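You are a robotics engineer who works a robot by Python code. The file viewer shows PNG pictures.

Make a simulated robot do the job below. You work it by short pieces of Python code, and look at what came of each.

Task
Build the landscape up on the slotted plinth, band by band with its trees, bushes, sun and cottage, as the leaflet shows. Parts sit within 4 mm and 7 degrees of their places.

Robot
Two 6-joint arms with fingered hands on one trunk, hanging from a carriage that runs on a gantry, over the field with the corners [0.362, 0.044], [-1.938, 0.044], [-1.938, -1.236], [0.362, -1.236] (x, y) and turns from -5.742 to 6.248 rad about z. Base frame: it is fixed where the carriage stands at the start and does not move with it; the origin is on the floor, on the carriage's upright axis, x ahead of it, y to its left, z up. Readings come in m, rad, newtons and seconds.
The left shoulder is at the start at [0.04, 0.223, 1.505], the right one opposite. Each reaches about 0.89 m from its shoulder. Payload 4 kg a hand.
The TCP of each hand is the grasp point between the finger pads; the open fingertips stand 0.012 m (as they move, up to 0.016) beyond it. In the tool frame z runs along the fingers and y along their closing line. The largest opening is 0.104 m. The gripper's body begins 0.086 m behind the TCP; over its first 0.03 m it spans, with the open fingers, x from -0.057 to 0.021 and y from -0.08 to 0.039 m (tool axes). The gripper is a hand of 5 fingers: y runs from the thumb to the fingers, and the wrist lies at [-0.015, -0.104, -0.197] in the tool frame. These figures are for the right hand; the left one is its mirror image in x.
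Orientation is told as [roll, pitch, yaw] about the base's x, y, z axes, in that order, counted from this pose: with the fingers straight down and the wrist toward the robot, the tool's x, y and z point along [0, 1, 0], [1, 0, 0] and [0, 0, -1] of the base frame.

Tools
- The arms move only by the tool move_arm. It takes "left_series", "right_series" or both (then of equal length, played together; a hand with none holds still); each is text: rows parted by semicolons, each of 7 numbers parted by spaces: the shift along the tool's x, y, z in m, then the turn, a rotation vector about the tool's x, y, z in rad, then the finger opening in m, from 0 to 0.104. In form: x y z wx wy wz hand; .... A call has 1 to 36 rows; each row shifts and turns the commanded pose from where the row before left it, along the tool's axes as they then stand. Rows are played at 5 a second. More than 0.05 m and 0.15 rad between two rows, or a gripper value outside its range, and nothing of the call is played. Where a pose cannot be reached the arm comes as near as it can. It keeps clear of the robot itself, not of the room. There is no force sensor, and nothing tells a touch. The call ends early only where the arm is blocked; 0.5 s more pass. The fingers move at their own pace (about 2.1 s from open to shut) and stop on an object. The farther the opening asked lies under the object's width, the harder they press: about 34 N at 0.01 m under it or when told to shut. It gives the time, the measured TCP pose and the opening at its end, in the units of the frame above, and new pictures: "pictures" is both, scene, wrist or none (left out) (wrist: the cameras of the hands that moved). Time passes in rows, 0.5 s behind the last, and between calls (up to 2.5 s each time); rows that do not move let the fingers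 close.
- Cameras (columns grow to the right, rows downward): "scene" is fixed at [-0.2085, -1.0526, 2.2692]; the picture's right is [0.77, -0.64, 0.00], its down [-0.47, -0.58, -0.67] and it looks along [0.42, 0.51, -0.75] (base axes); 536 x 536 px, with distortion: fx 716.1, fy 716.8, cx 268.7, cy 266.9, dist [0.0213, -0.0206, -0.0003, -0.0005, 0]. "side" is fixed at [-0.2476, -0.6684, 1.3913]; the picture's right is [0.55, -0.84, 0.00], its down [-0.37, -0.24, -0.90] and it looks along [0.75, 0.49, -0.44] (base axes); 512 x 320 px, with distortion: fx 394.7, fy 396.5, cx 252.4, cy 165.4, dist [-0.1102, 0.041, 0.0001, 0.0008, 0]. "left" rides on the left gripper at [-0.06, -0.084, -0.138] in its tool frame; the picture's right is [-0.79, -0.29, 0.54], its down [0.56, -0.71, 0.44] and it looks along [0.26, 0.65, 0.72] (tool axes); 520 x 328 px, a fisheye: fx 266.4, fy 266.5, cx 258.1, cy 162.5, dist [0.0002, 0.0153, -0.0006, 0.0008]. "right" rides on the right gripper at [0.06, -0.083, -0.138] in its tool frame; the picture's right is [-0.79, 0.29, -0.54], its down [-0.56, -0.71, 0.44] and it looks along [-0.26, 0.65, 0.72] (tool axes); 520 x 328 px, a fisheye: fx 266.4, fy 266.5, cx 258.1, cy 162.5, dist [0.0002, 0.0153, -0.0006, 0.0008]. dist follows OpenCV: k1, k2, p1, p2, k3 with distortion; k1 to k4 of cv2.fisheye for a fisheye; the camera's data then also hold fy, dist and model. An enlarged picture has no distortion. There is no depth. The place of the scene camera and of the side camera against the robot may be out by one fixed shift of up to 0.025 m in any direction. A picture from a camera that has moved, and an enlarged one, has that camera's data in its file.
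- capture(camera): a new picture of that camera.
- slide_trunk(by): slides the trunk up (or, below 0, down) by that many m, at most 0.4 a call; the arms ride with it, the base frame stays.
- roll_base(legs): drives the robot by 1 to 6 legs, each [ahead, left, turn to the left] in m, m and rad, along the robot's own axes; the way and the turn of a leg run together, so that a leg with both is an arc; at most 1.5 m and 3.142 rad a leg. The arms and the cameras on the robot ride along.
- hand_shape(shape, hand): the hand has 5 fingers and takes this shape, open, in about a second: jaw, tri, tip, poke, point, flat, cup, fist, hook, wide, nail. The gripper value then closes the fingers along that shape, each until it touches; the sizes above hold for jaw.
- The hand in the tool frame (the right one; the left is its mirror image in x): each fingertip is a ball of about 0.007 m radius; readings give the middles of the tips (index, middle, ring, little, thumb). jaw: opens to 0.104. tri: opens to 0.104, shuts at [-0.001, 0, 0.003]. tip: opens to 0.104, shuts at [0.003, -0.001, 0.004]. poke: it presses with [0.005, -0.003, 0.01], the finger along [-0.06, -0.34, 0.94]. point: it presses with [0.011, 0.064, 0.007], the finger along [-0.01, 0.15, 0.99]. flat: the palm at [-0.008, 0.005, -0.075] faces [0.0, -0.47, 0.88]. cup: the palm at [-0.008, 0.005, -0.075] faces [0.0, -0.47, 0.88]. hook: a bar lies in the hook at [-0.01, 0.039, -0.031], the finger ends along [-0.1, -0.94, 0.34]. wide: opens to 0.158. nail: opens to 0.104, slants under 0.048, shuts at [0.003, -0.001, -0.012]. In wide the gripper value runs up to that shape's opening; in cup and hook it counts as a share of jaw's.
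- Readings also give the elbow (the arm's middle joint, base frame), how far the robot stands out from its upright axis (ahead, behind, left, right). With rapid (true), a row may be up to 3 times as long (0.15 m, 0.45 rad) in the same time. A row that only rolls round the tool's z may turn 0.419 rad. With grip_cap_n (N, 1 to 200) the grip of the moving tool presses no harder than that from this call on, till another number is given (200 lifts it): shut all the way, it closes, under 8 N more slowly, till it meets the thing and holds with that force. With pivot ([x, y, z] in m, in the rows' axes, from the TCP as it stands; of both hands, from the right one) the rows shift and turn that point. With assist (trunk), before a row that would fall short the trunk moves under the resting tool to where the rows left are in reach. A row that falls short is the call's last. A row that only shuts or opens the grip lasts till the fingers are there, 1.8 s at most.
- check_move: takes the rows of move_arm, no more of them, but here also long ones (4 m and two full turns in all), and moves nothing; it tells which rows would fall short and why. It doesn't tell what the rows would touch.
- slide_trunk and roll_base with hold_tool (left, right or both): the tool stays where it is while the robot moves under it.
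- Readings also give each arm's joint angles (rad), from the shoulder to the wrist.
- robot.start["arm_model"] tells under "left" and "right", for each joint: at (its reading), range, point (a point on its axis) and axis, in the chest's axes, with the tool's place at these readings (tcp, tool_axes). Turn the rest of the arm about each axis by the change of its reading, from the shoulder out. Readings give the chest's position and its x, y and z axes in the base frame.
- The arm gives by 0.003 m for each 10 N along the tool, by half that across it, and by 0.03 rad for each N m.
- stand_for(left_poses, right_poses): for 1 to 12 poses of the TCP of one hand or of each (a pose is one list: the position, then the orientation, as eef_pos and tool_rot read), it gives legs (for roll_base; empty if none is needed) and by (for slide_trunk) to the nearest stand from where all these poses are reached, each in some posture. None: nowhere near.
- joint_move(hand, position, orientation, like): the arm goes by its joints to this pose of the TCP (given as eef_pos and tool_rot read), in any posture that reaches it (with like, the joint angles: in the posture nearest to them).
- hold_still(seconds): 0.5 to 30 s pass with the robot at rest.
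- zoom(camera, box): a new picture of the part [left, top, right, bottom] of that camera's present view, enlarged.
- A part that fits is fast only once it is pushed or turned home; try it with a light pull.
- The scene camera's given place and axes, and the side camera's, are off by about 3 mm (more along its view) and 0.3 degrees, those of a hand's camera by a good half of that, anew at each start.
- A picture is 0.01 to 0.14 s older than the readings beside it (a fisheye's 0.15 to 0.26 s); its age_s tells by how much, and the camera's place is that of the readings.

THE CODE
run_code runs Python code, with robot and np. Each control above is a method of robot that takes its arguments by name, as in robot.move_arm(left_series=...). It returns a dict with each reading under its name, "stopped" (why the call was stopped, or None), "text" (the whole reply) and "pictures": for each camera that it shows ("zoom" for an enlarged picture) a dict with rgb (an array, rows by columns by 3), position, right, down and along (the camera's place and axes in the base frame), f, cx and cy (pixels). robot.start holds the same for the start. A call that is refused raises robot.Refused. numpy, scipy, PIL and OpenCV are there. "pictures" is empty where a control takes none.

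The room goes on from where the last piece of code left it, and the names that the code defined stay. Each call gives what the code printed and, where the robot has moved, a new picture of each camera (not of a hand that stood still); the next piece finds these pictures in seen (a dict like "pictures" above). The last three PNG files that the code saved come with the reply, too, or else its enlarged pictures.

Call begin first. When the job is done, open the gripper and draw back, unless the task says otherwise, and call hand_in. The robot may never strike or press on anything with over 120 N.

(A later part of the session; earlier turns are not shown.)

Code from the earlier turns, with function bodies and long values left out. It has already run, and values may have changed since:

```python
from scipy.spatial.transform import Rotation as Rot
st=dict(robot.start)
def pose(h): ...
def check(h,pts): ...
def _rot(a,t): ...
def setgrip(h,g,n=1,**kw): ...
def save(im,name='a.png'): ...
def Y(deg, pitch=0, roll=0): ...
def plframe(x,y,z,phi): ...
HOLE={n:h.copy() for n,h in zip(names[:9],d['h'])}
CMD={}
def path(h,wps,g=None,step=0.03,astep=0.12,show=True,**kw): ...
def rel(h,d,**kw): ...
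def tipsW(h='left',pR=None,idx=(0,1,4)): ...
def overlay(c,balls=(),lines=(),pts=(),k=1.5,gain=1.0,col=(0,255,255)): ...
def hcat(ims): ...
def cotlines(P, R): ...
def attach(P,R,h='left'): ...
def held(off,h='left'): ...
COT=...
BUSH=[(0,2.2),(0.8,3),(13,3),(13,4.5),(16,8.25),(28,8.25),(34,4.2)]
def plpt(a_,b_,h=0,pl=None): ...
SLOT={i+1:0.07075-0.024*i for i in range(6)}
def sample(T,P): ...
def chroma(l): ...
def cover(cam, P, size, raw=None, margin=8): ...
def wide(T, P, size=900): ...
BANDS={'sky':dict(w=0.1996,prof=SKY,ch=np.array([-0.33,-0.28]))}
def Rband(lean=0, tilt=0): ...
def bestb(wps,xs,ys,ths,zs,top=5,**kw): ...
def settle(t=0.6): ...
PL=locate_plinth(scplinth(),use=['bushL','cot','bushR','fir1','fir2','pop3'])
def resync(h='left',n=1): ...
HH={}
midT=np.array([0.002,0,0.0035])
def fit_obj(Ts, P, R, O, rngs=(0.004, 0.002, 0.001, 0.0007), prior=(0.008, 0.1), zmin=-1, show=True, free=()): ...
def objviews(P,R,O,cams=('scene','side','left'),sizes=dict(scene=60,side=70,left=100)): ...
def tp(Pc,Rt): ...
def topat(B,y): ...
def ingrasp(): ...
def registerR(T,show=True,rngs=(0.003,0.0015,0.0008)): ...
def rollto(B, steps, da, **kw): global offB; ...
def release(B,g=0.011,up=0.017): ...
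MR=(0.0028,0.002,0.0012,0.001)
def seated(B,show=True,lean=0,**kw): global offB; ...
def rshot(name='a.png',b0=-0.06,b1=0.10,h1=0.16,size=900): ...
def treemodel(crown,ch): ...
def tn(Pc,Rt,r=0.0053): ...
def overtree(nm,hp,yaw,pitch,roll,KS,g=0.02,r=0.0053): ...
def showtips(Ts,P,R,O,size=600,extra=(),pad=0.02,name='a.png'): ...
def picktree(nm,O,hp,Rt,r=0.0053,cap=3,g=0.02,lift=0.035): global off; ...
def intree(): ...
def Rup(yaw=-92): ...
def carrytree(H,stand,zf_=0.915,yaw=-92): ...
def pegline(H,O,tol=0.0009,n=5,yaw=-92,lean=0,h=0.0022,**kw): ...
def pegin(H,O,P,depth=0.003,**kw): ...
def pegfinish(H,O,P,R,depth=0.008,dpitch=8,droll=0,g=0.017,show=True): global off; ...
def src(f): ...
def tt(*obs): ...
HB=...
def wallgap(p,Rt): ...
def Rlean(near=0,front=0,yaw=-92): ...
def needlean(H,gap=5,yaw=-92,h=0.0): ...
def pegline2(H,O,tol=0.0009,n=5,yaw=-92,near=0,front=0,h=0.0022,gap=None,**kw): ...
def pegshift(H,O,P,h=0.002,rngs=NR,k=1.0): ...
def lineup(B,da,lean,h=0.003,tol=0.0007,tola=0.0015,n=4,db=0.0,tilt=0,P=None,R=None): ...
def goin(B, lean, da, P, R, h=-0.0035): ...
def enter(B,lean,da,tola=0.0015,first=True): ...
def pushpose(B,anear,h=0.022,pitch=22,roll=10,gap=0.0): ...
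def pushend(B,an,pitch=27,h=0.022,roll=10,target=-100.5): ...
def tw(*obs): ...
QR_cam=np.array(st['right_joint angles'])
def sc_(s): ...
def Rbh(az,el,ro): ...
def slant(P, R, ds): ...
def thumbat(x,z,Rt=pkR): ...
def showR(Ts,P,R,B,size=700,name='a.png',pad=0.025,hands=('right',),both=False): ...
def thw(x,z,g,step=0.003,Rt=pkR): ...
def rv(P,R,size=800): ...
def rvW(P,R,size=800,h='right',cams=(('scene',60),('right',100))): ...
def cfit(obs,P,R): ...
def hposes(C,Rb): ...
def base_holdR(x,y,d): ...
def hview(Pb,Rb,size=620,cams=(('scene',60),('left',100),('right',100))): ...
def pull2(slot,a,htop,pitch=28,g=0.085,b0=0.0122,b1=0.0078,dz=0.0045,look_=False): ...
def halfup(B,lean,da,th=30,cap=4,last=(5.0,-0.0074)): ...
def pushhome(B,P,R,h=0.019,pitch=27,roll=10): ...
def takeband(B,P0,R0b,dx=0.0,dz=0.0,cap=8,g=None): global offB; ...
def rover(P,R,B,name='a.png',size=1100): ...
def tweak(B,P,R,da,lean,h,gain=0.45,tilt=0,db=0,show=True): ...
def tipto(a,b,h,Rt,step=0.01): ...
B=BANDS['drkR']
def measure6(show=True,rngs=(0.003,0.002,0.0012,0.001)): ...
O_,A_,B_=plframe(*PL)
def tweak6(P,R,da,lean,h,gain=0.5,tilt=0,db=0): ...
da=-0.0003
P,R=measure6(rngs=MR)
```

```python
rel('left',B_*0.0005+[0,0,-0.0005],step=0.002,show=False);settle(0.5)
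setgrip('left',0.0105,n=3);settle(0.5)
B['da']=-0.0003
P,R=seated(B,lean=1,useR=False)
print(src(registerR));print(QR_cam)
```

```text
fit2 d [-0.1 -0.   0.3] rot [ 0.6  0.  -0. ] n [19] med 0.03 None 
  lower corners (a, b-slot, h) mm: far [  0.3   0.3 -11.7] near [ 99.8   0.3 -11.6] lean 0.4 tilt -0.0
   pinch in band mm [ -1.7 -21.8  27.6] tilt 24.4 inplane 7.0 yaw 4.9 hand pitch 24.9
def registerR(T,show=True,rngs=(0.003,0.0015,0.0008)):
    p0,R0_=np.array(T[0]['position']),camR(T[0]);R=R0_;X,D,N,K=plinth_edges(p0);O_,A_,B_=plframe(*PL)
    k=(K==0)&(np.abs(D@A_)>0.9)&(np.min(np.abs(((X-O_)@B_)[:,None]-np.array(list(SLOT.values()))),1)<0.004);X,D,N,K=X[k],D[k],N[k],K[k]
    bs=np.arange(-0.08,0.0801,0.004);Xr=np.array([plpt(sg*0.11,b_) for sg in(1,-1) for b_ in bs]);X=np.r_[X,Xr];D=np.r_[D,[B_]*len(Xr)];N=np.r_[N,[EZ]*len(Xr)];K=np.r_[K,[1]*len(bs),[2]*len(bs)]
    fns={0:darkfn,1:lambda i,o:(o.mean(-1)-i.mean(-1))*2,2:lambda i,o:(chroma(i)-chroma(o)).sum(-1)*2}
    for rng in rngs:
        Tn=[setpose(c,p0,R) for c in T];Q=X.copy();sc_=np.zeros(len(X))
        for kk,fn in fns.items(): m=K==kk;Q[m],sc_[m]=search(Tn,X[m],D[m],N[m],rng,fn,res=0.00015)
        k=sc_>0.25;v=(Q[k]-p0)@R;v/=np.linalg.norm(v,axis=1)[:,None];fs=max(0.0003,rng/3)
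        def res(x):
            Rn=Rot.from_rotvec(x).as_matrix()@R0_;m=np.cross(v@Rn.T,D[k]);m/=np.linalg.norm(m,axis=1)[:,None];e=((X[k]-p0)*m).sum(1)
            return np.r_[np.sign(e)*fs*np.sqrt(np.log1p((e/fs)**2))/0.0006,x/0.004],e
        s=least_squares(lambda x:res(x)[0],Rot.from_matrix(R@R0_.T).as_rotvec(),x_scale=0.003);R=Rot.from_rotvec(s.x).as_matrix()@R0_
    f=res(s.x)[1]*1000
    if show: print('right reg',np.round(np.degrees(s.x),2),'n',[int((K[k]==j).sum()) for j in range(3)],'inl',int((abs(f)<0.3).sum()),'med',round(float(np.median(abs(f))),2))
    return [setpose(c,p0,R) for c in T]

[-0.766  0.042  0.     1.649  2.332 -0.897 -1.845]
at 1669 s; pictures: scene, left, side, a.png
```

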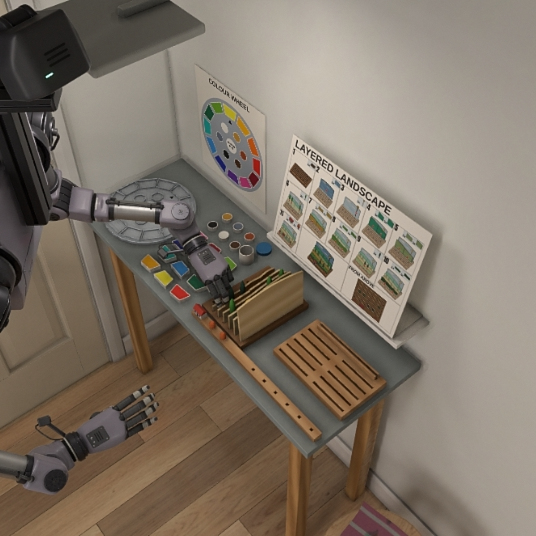

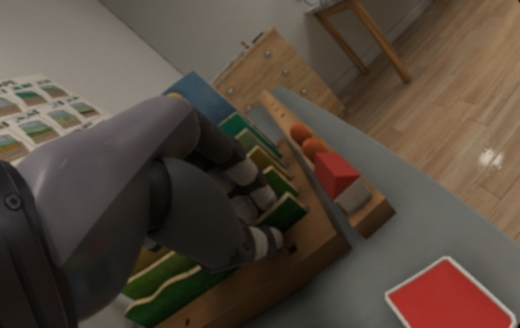

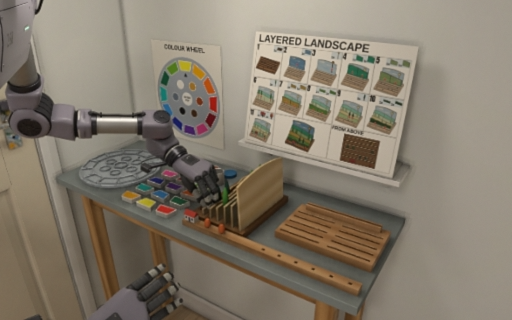

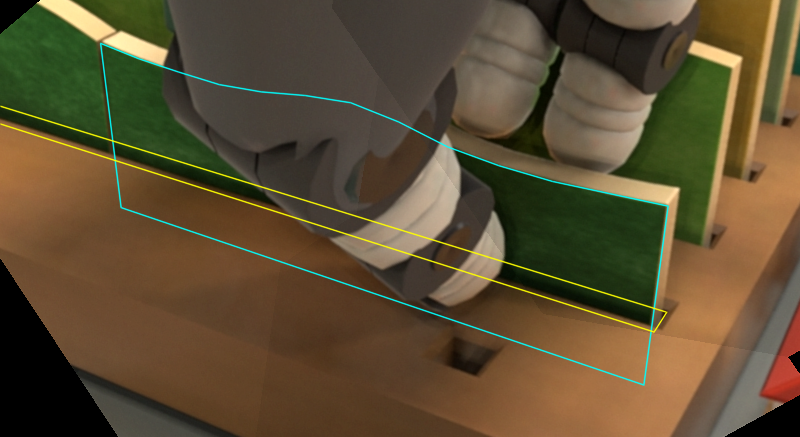

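```python
release(B,g=0.0105,up=0.010)
rel('left',[0.02,0.02,0.04],show=False);rel('right',[0,0.045,0],show=False);settle()
P,R=seated(B,lean=0.3,useR=False,show=False)
rshot('a.png',b0=-0.09,b1=0.10)
z=robot.zoom(camera='side',box=[245,105,400,180])['pictures']['zoom']['rgb'];save(z,'b.png')
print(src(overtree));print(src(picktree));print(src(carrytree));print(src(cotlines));print(COT)
```

```text
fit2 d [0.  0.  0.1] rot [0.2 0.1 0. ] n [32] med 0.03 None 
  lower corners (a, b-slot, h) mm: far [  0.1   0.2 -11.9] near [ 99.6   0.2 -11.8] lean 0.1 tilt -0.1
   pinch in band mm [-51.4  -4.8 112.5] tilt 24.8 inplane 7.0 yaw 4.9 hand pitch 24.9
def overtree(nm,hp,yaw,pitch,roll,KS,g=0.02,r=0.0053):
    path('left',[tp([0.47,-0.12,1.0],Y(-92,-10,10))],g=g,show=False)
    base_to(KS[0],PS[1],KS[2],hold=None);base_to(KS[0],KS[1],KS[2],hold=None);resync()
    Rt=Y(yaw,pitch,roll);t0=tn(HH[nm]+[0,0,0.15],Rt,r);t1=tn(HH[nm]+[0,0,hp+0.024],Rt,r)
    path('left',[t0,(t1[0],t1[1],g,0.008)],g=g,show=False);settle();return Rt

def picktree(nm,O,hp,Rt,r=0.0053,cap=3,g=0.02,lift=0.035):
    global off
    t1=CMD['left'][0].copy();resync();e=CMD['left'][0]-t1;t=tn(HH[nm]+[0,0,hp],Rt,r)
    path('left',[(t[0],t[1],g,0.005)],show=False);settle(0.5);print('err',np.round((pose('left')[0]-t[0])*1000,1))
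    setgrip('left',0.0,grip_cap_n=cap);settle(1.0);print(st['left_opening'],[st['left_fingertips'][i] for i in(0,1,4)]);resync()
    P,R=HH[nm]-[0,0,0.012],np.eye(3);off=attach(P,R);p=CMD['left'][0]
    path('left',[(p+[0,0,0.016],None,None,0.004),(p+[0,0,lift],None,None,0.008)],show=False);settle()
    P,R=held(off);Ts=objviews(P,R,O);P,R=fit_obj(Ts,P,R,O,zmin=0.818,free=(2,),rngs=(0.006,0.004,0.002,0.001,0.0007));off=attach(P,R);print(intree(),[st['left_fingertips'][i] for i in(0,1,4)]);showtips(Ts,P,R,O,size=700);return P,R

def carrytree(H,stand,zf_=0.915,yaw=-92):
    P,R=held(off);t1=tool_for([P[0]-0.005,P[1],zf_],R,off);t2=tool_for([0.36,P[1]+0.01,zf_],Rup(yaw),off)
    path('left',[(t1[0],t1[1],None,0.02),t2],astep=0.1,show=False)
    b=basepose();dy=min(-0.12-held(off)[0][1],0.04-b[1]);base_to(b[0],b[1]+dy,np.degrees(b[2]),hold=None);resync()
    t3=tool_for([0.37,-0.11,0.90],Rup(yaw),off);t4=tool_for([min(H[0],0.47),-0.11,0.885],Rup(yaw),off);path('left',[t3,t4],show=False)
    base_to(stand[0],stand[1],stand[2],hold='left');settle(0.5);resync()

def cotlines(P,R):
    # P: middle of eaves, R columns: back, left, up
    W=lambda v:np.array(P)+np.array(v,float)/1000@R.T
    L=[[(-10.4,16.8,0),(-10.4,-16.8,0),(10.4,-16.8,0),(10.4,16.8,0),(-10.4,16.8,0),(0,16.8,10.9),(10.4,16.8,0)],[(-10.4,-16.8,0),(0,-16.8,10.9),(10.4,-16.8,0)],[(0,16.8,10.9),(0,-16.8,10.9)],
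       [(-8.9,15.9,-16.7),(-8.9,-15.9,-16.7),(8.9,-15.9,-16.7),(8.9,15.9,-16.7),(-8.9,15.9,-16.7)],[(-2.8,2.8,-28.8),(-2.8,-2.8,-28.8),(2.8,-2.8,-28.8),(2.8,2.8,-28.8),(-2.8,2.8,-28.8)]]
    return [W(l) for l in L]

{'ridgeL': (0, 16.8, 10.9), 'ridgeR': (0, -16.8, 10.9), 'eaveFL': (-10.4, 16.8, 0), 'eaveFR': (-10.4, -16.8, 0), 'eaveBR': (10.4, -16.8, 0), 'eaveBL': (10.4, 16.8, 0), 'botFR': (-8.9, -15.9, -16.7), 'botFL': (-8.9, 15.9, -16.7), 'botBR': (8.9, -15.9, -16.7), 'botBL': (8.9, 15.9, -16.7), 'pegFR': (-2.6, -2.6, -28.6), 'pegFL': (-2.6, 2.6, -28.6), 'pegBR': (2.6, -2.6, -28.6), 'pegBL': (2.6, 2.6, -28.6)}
at 1680 s; pictures: scene, right, left, side, a.png, b.png
```

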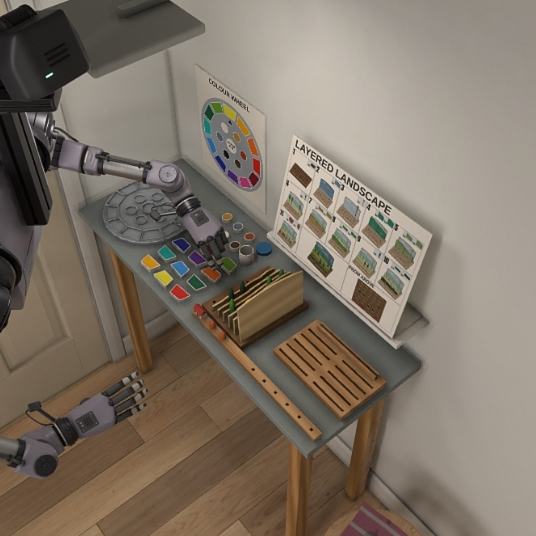

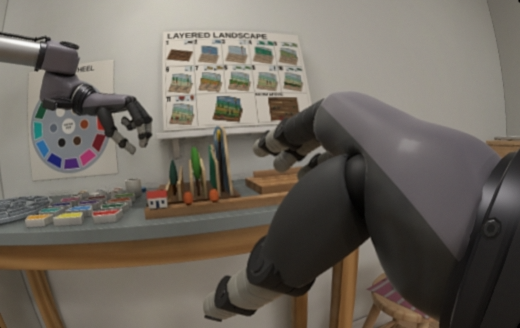

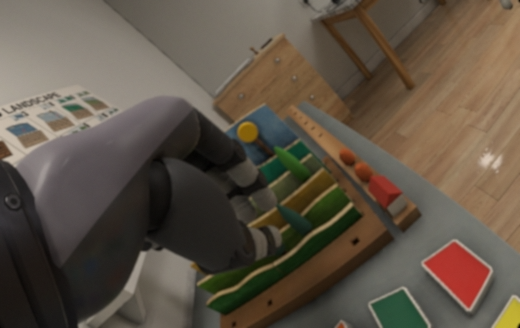

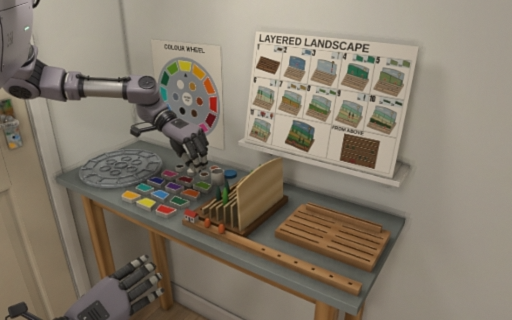

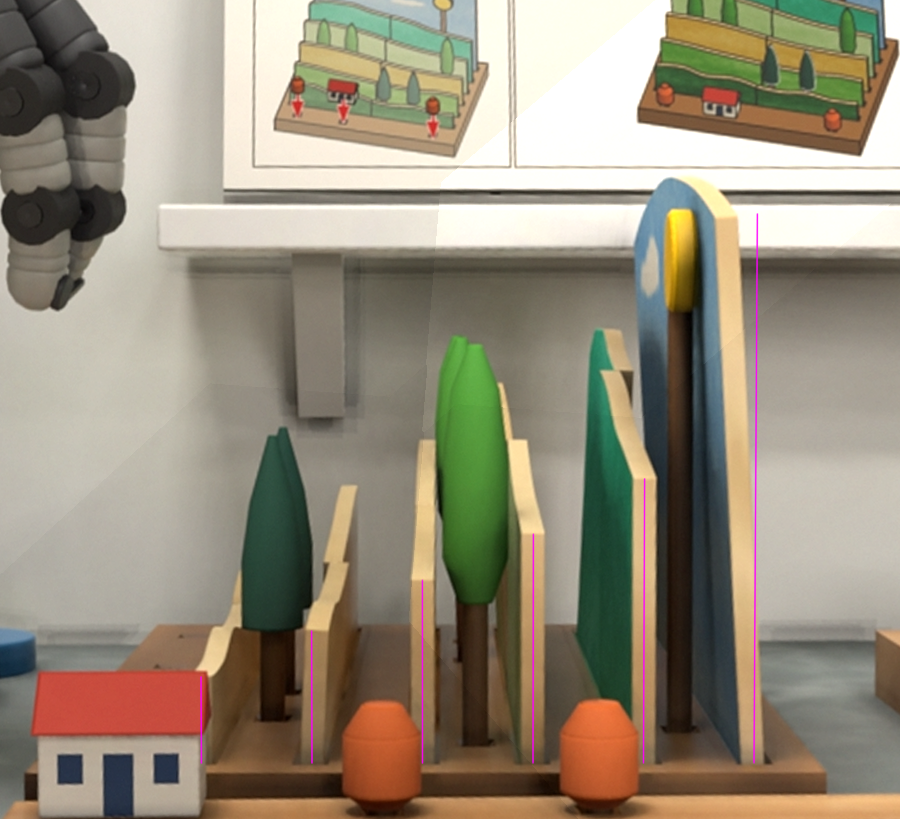

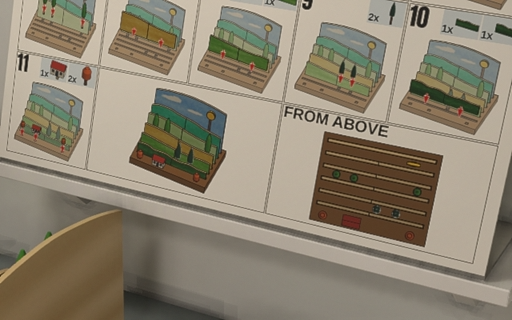

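```python
HLb=plpt(*HOLE['bushL']);HRb=plpt(*HOLE['bushR']);HCt=plpt(*HOLE['cot']);print(HLb,HRb,HCt,HH['bushA'],HH['bushB'])
OB=treemodel(BUSH[3:],[0.8,0.6])
P0=HH['bushB']-[0,0,0.012];Ts=objviews(P0,np.eye(3),OB,cams=('scene','side','right'),sizes=dict(scene=60,side=70,right=87))
for T in Ts: print(T[0]['cam'],np.round(chroma(sample(T,np.array([P0+[0,0,0.02],P0+[0,0,0.024]]))),2))
for yaw,pitch,roll in[(-5,-9,0),(-5,-15,0),(-5,-20,0),(-5,-20,-8),(-5,-15,-8),(-15,-15,-8),(-15,-20,0),(5,-15,-8),(5,-20,-8)]:
    t=tn(HLb+[0,0,0.019],Y(yaw,pitch,roll),0.00825);print(yaw,pitch,roll,wallgap(*t))
print(np.round(st['left_joint angles'],2),np.round(st['right_joint angles'],2),np.round(pose('right')[0],3))
```

```text
[ 0.5859 -0.0774  0.8209] [ 0.4201 -0.0715  0.8209] [ 0.5299 -0.0754  0.8209] [ 0.3695 -0.1315  0.8168] [ 0.3695 -0.1763  0.8168]
scene [[0.72 0.62]
 [0.72 0.62]]
side [[0.72 0.66]
 [0.72 0.65]]
right [[0.7  0.58]
 [0.69 0.58]]
-5 -9 0 (np.float64(-0.6), 7)
-5 -15 0 (np.float64(2.5), 8)
-5 -20 0 (np.float64(8.9), 8)
-5 -20 -8 (np.float64(8.4), 8)
-5 -15 -8 (np.float64(3.0), 8)
-15 -15 -8 (np.float64(1.4), 8)
-15 -20 0 (np.float64(5.9), 7)
5 -15 -8 (np.float64(5.4), 8)
5 -20 -8 (np.float64(11.6), 8)
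[-0.36  0.76  0.    1.91  1.69 -0.8  -1.35] [-0.78  0.02  0.    1.66  2.32 -0.9  -1.85] [ 0.082 -0.169  0.869]
at 1682 s; pictures: 4283_zoom.png, 4284_zoom.png, 4286_zoom.png
```

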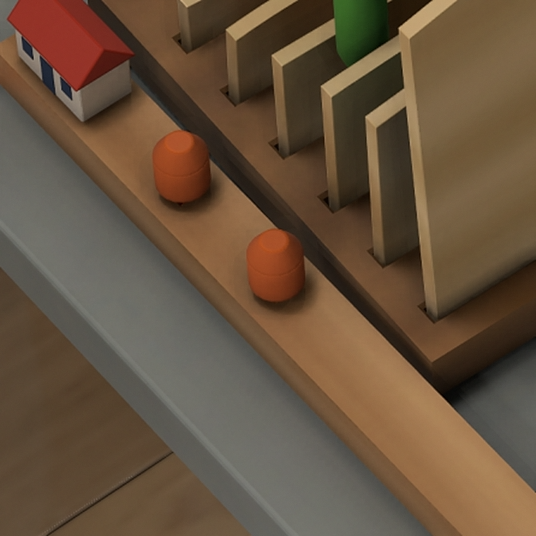

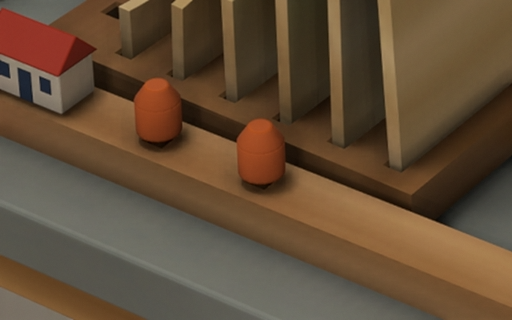

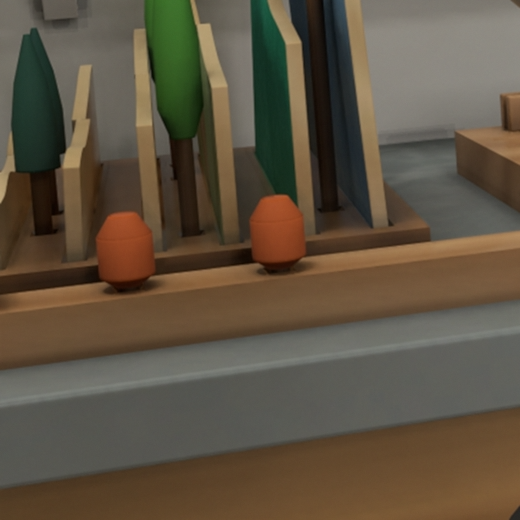

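```python
OB=treemodel(BUSH[3:],[0.72,0.62]);rb=0.00825
q0=np.array(st['left_joint angles'])
print('bushL');W=[tn(HLb+[-0.06,0.02,0.06],Y(-20,-14,0),rb),tn(HLb+[0,0,0.03],Y(-3,-18,-5),rb),tn(HLb+[0,0,0.012],Y(-3,-20,-5),rb)]
KL=bestb(W,[-0.14,-0.10,-0.06,-0.02],[-0.04,0.0,0.04],[-52,-45,-38,-30],[1.41],start=tn([0.47,-0.09,0.9],Y(-50,-10,0),rb),q=q0,top=5)
print('bushR');W=[tn(HRb+[0,0.01,0.06],Y(-20,-10,0),rb),tn(HRb+[0,0,0.03],Y(-10,-10,0),rb),tn(HRb+[0,0,0.012],Y(-10,-12,0),rb)]
KR=bestb(W,[-0.28,-0.24,-0.2,-0.16],[-0.04,0.0,0.04],[-52,-45,-38,-30],[1.41],start=tn([0.37,-0.1,0.9],Y(-72,-10,8),rb),q=q0,top=5)
for nm in('bushB','bushA'):
    W=[tn(HH[nm]+[0,0,0.15],Y(-72,-10,5),rb),tn(HH[nm]+[0,0,0.011],Y(-72,-10,5),rb),tn(HH[nm]+[0,0.03,0.10],Y(-72,-10,5),rb),tn([0.40,-0.07,0.9],Y(-20,-10,0),rb)]
    bestb(W,[-0.28,-0.24,-0.2],[-0.04,0.0,0.04],[-45,-38],[1.41],start=tp([0.47,-0.12,1.0],Y(-92,-10,10)),q=q0,top=3)
```

```text
bushL
0.74 [0.074 0.493 0.    0.092] (-0.02, 0.04, -52, 1.41)
0.74 [0.074 0.463 0.    0.17 ] (-0.02, 0.0, -52, 1.41)
0.72 [0.072 0.44  0.    0.242] (-0.02, -0.04, -52, 1.41)
0.71 [0.071 0.566 0.    0.165] (-0.06, 0.04, -52, 1.41)
0.71 [0.071 0.535 0.    0.229] (-0.06, 0.0, -52, 1.41)
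bushR
0.91 [0.091 0.618 0.    0.222] (-0.2, 0.0, -52, 1.41)
0.91 [0.091 0.528 0.    0.154] (-0.16, 0.0, -52, 1.41)
0.9 [0.09  0.552 0.    0.151] (-0.2, 0.04, -52, 1.41)
0.9 [0.09 0.59 0.   0.3 ] (-0.2, -0.04, -52, 1.41)
0.89 [0.089 0.503 0.    0.234] (-0.16, -0.04, -52, 1.41)
1.03 [0.103 0.559 0.    0.222] (-0.2, -0.04, -45, 1.41)
0.98 [0.098 0.595 0.    0.193] (-0.24, 0.0, -45, 1.41)
0.97 [0.1   0.544 0.    0.142] (-0.24, -0.04, -38, 1.41)
1.0 [0.102 0.551 0.    0.149] (-0.2, 0.0, -45, 1.41)
0.99 [0.099 0.561 0.    0.16 ] (-0.24, -0.04, -38, 1.41)
0.96 [0.096 0.495 0.    0.256] (-0.2, -0.04, -45, 1.41)
at 1682 s; pictures: none, as the robot has not moved
```

```python
KB=(-0.2,-0.04,-45,1.41)
Rt=overtree('bushB',0.0115,-72,-10,3,KB,g=0.024,r=rb)
P0=HH['bushB']-[0,0,0.012];Ts=objviews(P0,np.eye(3),OB);P1,R1=fit_obj(Ts,P0,np.eye(3),OB,zmin=0.818,free=(2,),prior=(0.004,0.03));showtips(Ts,P1,R1,OB,size=620,pad=0.03);print(P1)
```

```text
base [ -0.2    -0.042 -44.623   1.41 ] left [0.2871, -0.1808, 1.0045] [0.175, -0.172, -1.727]
base [ -0.2    -0.04  -45.      1.409] left [0.2857, -0.182, 1.0038] [0.173, -0.173, -1.734]
fit d [ 0.5  0.3 -0.3] +- [0.5 0.6 0.4] rot [ 0.2 -0.2 -0.2] n [16, 27, 19] inl 54 med 0.12 camshift [[-1.4, -0.4, -0.4]]
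[ 0.37   -0.176   0.8045]
at 1692 s; pictures: scene, right, left, side, a.png
```

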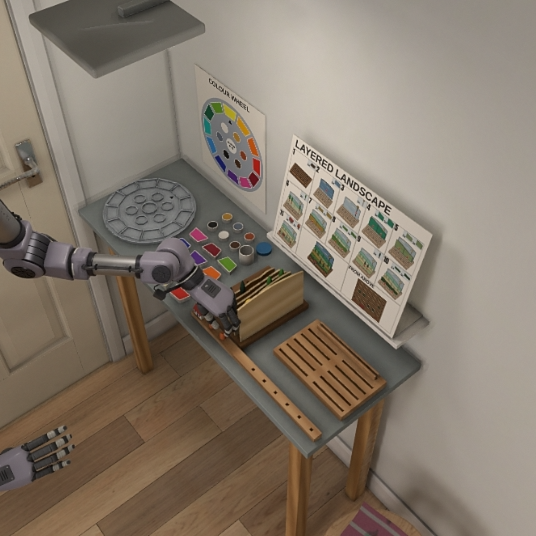

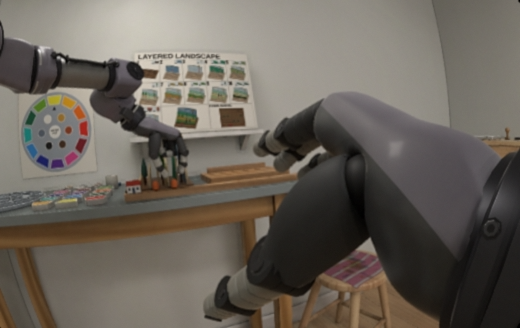

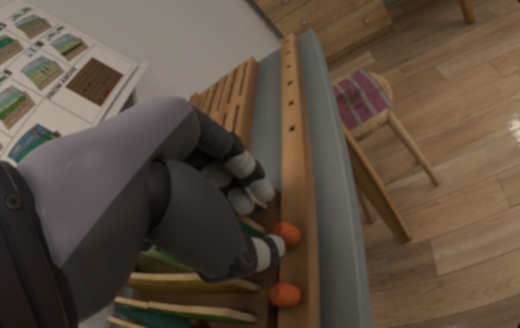

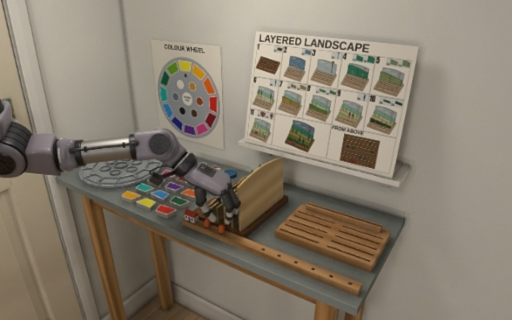

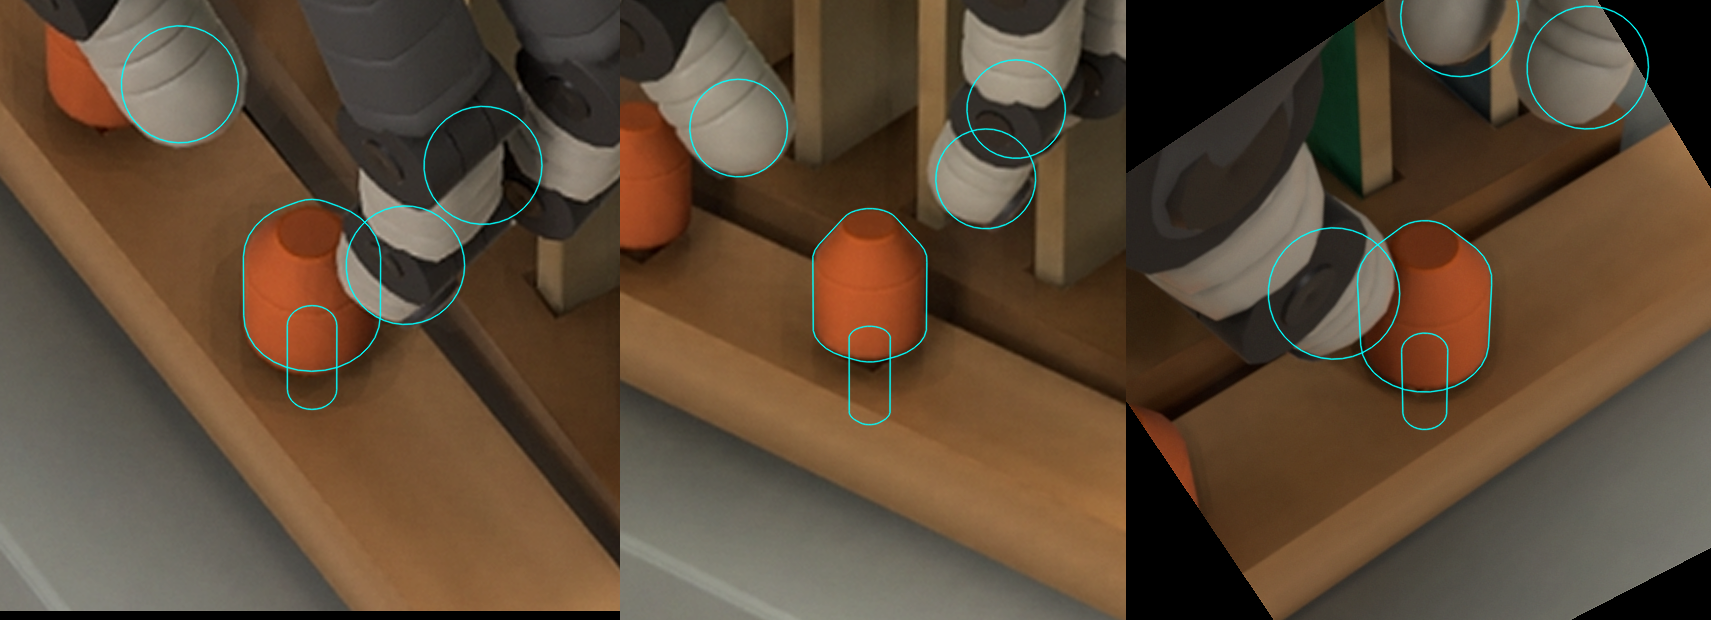

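```python
def handballs(g,h='left'):
    yt=7+g*500 # tip centre, mm
    e=yt-8
    L=[((-6,yt,3.5),7.5),((10,yt,3.5),7.5),((0,-yt,2.5),7.8),((-7,19+0.75*e,-11),8),((11,24+0.75*e,-10),8),((-8,22+0.45*e,-35),9),((12,36+0.45*e,-33),9),((-7.5,20.5+0.6*e,-23),8),((11.5,30+0.6*e,-22),8),
       ((0,-yt-10,-18),9),((-2,-yt-16,-35),10),((-5,-30-0.4*e,-52),13),((-60,-84,-138),22)]+[(c,r) for c,r in HB if c[0]>20 or c[2]<-60]+[((38,15,-60),9),((46,15,-66),9),((30,22,-60),9)]
    C=np.array([c for c,r in L],float)/1000
    if h=='right': C[:,0]*=-1
    return C,np.array([r for c,r in L])/1000
def obstacles(skip=()):
    Ob={}
    for nm,Bd in BANDS.items():
        if 'slot' not in Bd: continue
        pts=[]
        for y in np.arange(-Bd['w']/2,Bd['w']/2+1e-4,0.003):
            for z in np.arange(topat(Bd,y)-0.012-0.001,0,-0.003): pts.append(plpt(Bd['a']-y,SLOT[Bd['slot']],z))
        Ob[nm]=(np.array(pts),0.0024)
    for nm,(z0,z1,r) in dict(pop1=(.034,.083,.008),pop2=(.034,.083,.008),pop3=(.034,.083,.008),fir1=(.026,.062,.0075),fir2=(.026,.062,.0075),sun=(.01,.113,.004)).items():
        Ob[nm]=(np.array([plpt(*HOLE[nm],z) for z in np.arange(z0,z1,0.002)]),r)
    Ob['sundisc']=(np.array([plpt(HOLE['sun'][0]+a_,HOLE['sun'][1],0.113+z) for a_ in np.arange(-.011,.012,.002) for z in np.arange(-.011,.012,.002) if a_*a_+z*z<=.000125]),0.003)
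    Ob.update(LOOSE);return {k:v for k,v in Ob.items() if k not in skip}
def bushob(H): return (np.array([H+[0,0,z] for z in np.arange(0.008,0.0151,0.001)]),0.00825)
def cotob(H,R=np.eye(3)): return (np.array([H+R@[x,y,z] for x in np.arange(-.010,.0101,.002) for y in np.linspace(-.0168,.0168,12) for z in(0.008,0.0276-abs(x)*1.05)]),0.0005)
HH['cot']=np.array([0.3695,-0.0804,0.8168])
LOOSE=dict(bushA=bushob(HH['bushA']),bushB=bushob(HH['bushB']),cot=cotob(HH['cot']))
def clear(p,Rt,g,skip=(),h='left',top=3,Ob=None):
    C,r=handballs(g,h);X=p+C@Rt.T;res=[]
    for nm,(Q,rq) in (Ob or obstacles(skip)).items():
        D=np.linalg.norm(X[:,None]-Q[None],axis=2).min(1)-r-rq;res.append((round(float(D.min()*1000),1),nm,int(D.argmin())))
    return sorted(res)[:top]
print(list(BANDS));Ob=obstacles(('bushB',))
print('now',clear(*pose('left'),0.024,Ob=Ob))
for yaw in(-60,-72,-85,-100):
  for roll in(3,10,15,20):
    print(yaw,roll,clear(*tn(HH['bushB']+[0,0,0.0115],Y(yaw,-10,roll),rb),0.024,Ob=Ob))
```

```text
['sky', 'tealL', 'tealR', 'paleL', 'paleR', 'yelL', 'yelR', 'grnL', 'grnR', 'drkL', 'drkR']
now [(-2.2, 'sky', 6), (-1.2, 'pop3', 13), (1.8, 'tealR', 1)]
-60 3 [(-4.3, 'paleR', 15), (-3.7, 'pop3', 13), (-1.1, 'tealR', 4)]
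-60 10 [(-0.1, 'sky', 6), (0.5, 'paleR', 15), (0.5, 'tealR', 4)]
-60 15 [(0.5, 'sky', 6), (0.9, 'tealR', 1), (4.5, 'paleR', 15)]
-60 20 [(1.2, 'tealR', 1), (1.9, 'sky', 6), (8.5, 'paleR', 15)]
-72 3 [(-2.0, 'pop3', 13), (-0.8, 'sky', 6), (0.9, 'paleR', 15)]
-72 10 [(0.6, 'tealR', 15), (2.0, 'sky', 6), (3.9, 'pop3', 13)]
-72 15 [(1.7, 'tealR', 15), (4.5, 'sky', 6), (7.2, 'paleR', 15)]
-72 20 [(3.9, 'tealR', 1), (6.6, 'sky', 4), (10.0, 'bushA', 9)]
-85 3 [(-5.1, 'tealR', 15), (-3.1, 'pop3', 14), (-1.0, 'paleR', 16)]
-85 10 [(-3.2, 'tealR', 15), (2.1, 'bushA', 9), (3.1, 'paleR', 16)]
-85 15 [(-0.3, 'tealR', 15), (2.7, 'bushA', 9), (6.8, 'paleR', 16)]
-85 20 [(3.4, 'tealR', 15), (3.5, 'bushA', 9), (10.2, 'paleR', 14)]
-100 3 [(-8.8, 'tealR', 15), (-8.2, 'paleR', 16), (-2.8, 'pop3', 14)]
-100 10 [(-3.7, 'tealR', 15), (-2.9, 'paleR', 16), (-0.6, 'bushA', 9)]
-100 15 [(-1.1, 'bushA', 9), (0.0, 'tealR', 13), (1.3, 'paleR', 16)]
-100 20 [(-1.4, 'bushA', 9), (3.2, 'tealR', 13), (5.6, 'paleR', 16)]
at 1692 s; pictures: none, as the robot has not moved
```

```python
def showhand(g,cams=('side','scene','right'),size=640,h='left',ctr=None,name='a.png'):
    p,Rt=pose(h);C,r=handballs(g,h);X=p+C@Rt.T;k=np.arange(len(C))!=12
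    V=np.vstack([X[k]+d*0.012 for d in np.r_[np.eye(3),-np.eye(3)]]);ims=[]
    for c in cams:
        T=cover(c,V,dict(scene=70,side=80,right=87,left=125)[c]);W=wide(T,V,size)
        ims.append(overlay(W,balls=[(x,rr) for x,rr in zip(X[k],r[k])],k=1,gain=1.4))
    save(hcat(ims),name)
showhand(0.024)
```

```text
at 1694 s; pictures: a.png
```

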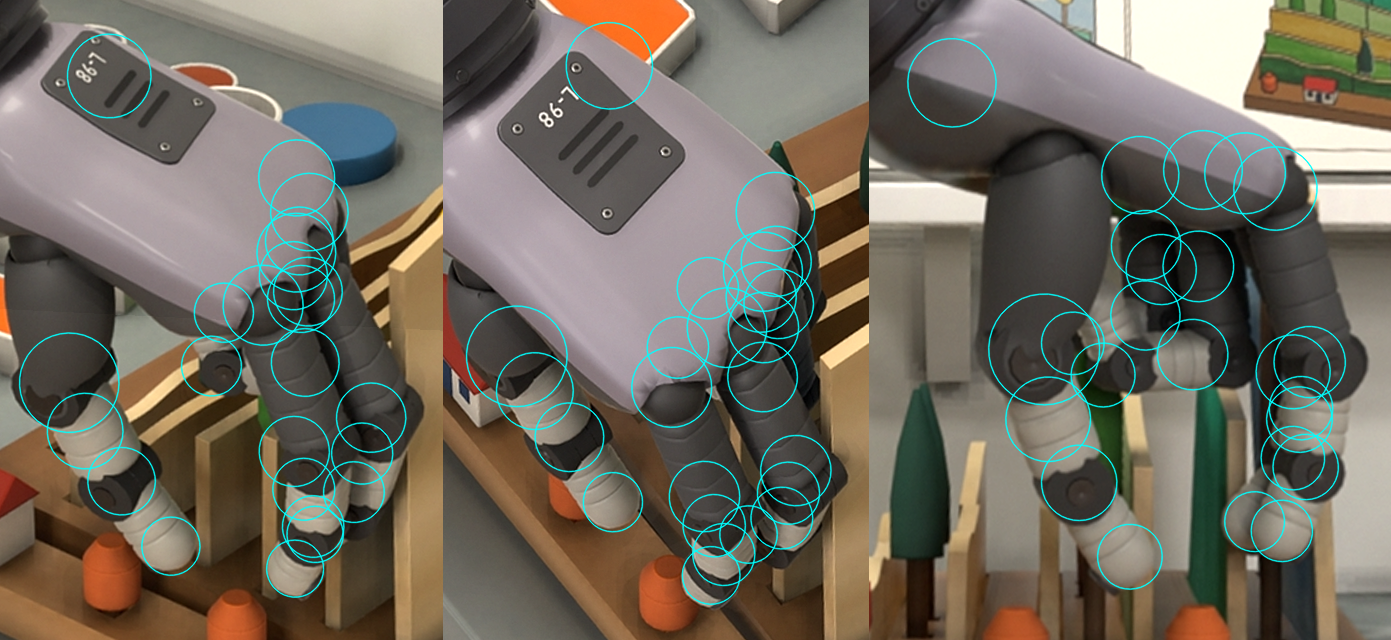

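```python
def handballs(g,h='left'):
    yt=7+g*500;e=yt-8
    L=[((-6,yt,3.5),7.5),((10,yt,3.5),7.5),((0,-yt,2.5),7.8),((-7,19+0.75*e,-11),8),((11,24+0.75*e,-10),8),((-8,24+0.5*e,-35),9),((12,38+0.6*e,-33),9),((-7.5,21.5+0.6*e,-23),8),((11.5,31+0.65*e,-22),8),
       ((0,-yt-10,-18),9),((-2,-yt-16,-35),10),((-5,-30-0.4*e,-52),13),((-60,-84,-138),22)]+[(c,r) for c,r in HB if c[0]>20 or c[2]<-60]+[((29,27,-40),8),((46,15,-66),9),((30,24,-60),9)]
    C=np.array([c for c,r in L],float)/1000
    if h=='right': C[:,0]*=-1
    return C,np.array([r for c,r in L])/1000
def near_ob(Ob,c,rad=0.13):
    o={}
    for k,(Q,r) in Ob.items():
        m=np.linalg.norm((Q-c)[:,:2],axis=1)<rad
        if m.any(): o[k]=(Q[m],r)
    return o
from scipy.spatial import cKDTree
def mkclear(Ob):
    Ts={k:(cKDTree(Q),r) for k,(Q,r) in Ob.items()}
    def f(p,Rt,g,h='left',top=1):
        C,r=handballs(g,h);X=p+C@Rt.T;res=[]
        for nm,(t,rq) in Ts.items():
            D=t.query(X)[0]-r-rq;res.append((round(float(D.min()*1000),1),nm,int(D.argmin())))
        return sorted(res)[:top] if top>1 else min(res)
    return f
fB=mkclear(obstacles(('bushB',)));fA=mkclear(obstacles(('bushB','bushA')))
O_,A_,B_=plframe(*PL)
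for pitch in(-8,-14):
 for roll in(0,8,12,16,20):
  out=[]
  for nm,f in(('bushB',fB),('bushA',fA)):
    r=[(min(f(*tn(HH[nm]+[0,0,0.011+dz],Y(yaw,pitch,roll),rb),0.022) for dz in(0,0.012,0.024)),yaw) for yaw in range(-120,-19,6)];out.append(max(r))
  for H,wg in((HRb,False),(HLb,True)):
    r=[]
    for yaw in range(-30,41,6):
        Rt=Y(yaw,pitch,roll);Rt=_rot(B_,np.radians(-18-pitch if False else (18+pitch)))@Rt if wg else Rt
        c=fA(*tn(H+[0,0,0.015],Rt,rb),0.022)
        if wg: w=wallgap(*tn(H+[0,0,0.02],Rt,rb));c=min(c,(float(w[0]),'wall',w[1]))
        r.append((c,yaw))
    out.append(max(r))
  print(pitch,roll,out)
```

```text
-8 0 [((-2.7, 'paleR', 16), -114), ((-1.9, 'paleR', 6), -78), ((6.9, 'drkR', 0), 6), ((5.3, 'drkL', 0), 0)]
-8 8 [((-2.5, 'paleR', 16), -120), ((0.4, 'cot', 9), -120), ((6.9, 'drkR', 0), 6), ((4.9, 'drkL', 9), 0)]
-8 12 [((-2.3, 'paleR', 16), -120), ((2.2, 'paleR', 6), -72), ((5.4, 'drkR', 2), 12), ((3.4, 'drkL', 9), 0)]
-8 16 [((0.1, 'tealR', 13), -96), ((4.4, 'cot', 9), -72), ((4.2, 'fir2', 5), 12), ((1.9, 'drkL', 9), 0)]
-8 20 [((2.8, 'bushA', 9), -90), ((5.2, 'cot', 9), -72), ((3.2, 'drkR', 9), 18), ((0.6, 'drkL', 3), -6)]
-14 0 [((-2.7, 'tealR', 6), -24), ((-0.7, 'paleR', 6), -60), ((6.8, 'drkR', 0), 6), ((5.3, 'drkL', 0), 0)]
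-14 8 [((-2.0, 'paleR', 15), -60), ((0.5, 'paleR', 6), -66), ((6.9, 'drkR', 0), 6), ((4.8, 'drkL', 9), 0)]
-14 12 [((-0.2, 'tealR', 22), -60), ((2.2, 'paleR', 6), -66), ((5.6, 'fir2', 5), 6), ((3.3, 'drkL', 9), 0)]
-14 16 [((0.5, 'tealR', 22), -84), ((4.1, 'paleR', 6), -66), ((4.2, 'drkR', 9), 12), ((1.8, 'drkL', 9), 0)]
-14 20 [((3.0, 'tealR', 22), -78), ((4.8, 'yelR', 1), -66), ((2.1, 'fir2', 5), 12), ((0.7, 'drkL', 3), -6)]
at 1694 s; pictures: none, as the robot has not moved
```

```python
rel('left',[-0.012,0,0.0],step=0.004,show=False)
Rt=Y(-88,-9,20);HB1=np.array([0.3698,-0.1762,0.8168])
W=[tn(HB1+[-0.012,0,0.04],Rt,rb),tn(HB1+[0,0,0.036],Rt,rb),tn(HB1+[0,0,0.011],Rt,rb)]
print(check('left',W));print([fB(*w,0.022,top=2) for w in W])
path('left',[(W[0][0],Rt,0.022,0.005),(W[1][0],Rt,0.022,0.005)],astep=0.06,show=False);settle(0.5)
e=pose('left')[0]-W[1][0];print(np.round(e*1000,1))
t=tn(HB1+[0,0,0.014],Rt,rb);path('left',[(t[0]-e*[0.5,0.5,0],Rt,0.022,0.004)],show=False);settle(0.5)
print([np.round((t_-HB1)*1000,1) for t_ in tipsW('left')])
Ts=objviews(P1,np.eye(3),OB);showtips(Ts,P1,np.eye(3),OB,size=620,pad=0.03)
```

```text
every row is in reach
left fingertips at the last pose, as now bent (base frame): [[0.362, -0.195, 0.828], [0.378, -0.192, 0.834], [0.371, -0.157, 0.89], [0.384, -0.152, 0.902], [0.367, -0.155, 0.826]]
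[[(20.2, 'tealR', 1), (21.5, 'bushA', 2)], [(8.4, 'tealR', 1), (11.8, 'sky', 4)], [(2.9, 'bushA', 9), (2.9, 'tealR', 15)]]
[ 2.4 -0.  -0.3]
[array([ -8. , -18.4,  14.3]), array([  7.7, -17.3,  20.4]), array([-3.1, 20.2, 12.6])]
at 1702 s; pictures: scene, left, side, a.png
```

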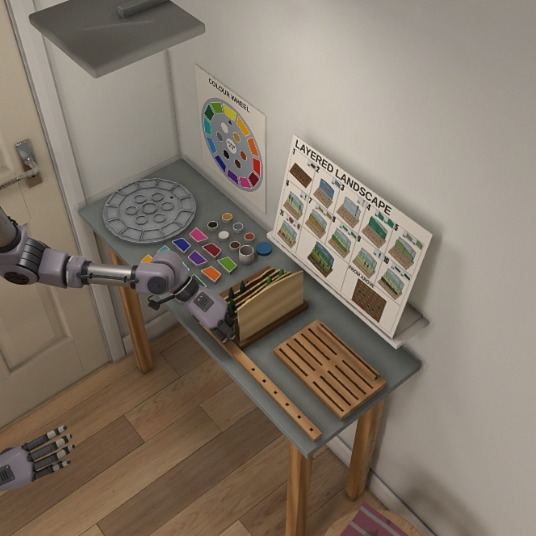

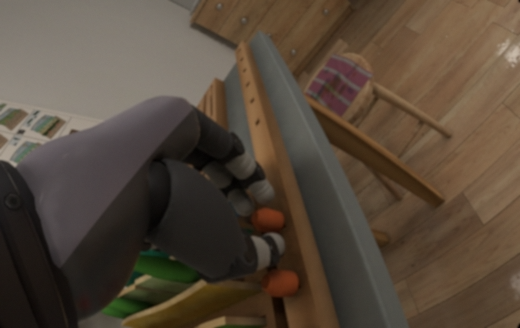

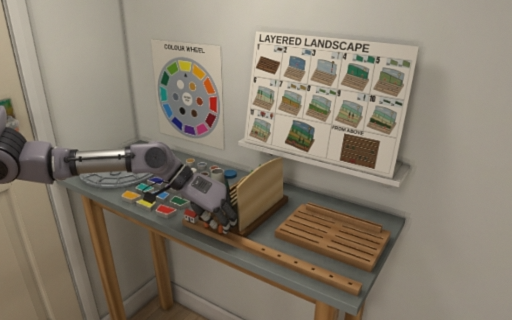

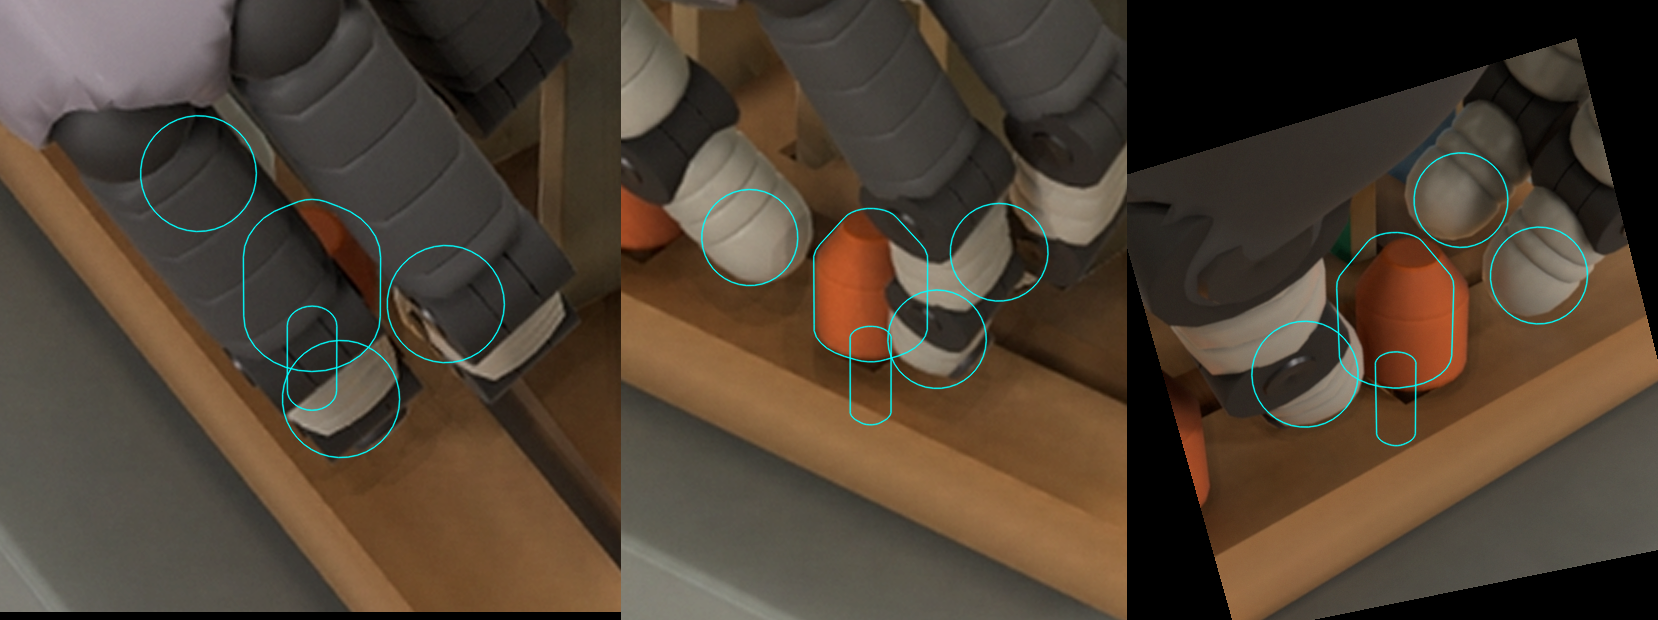

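```python
rel('left',[0.0008,-0.0005,-0.0042],step=0.002,show=False);settle(0.5)
print([np.round((t_-HB1)*1000,1) for t_ in tipsW('left')])
setgrip('left',0.0,grip_cap_n=5);settle(1.0);print(st['left_opening'],[np.round((t_-HB1)*1000,1) for t_ in tipsW('left')]);resync()
off=attach(HB1-[0,0,0.012],np.eye(3));p=CMD['left'][0]
path('left',[(p+[0,0,0.016],None,None,0.004),(p+[-0.01,0,0.035],None,None,0.008)],show=False);settle()
P,R=held(off);Ts=objviews(P,R,OB);P,R=fit_obj(Ts,P,R,OB,zmin=0.818,free=(2,),rngs=(0.005,0.003,0.002,0.001,0.0007));off=attach(P,R);print(intree(),st['left_opening']);showtips(Ts,P,R,OB,size=620)
```

```text
[array([ -9.2, -18.8,  12. ]), array([  6.6, -17.7,  18. ]), array([-4.1, 18.9,  9.9])]
0.0074 [array([ -9.6, -12.5,   9.7]), array([  6.9, -10. ,  16. ]), array([-2.2, 13. ,  9.8])]
fit d [ 3.4 -2.1 -2.1] +- [0.5 0.5 0.5] rot [-4.6 -2.2  0. ] n [5, 16, 24] inl 39 med 0.1 camshift [[-0.4, 0.1, -0.1]]
pinch in tree mm [-2.4  0.7 25.7] axis in tool [17.8  4.2] 0.004
at 1711 s; pictures: scene, left, side, a.png
```

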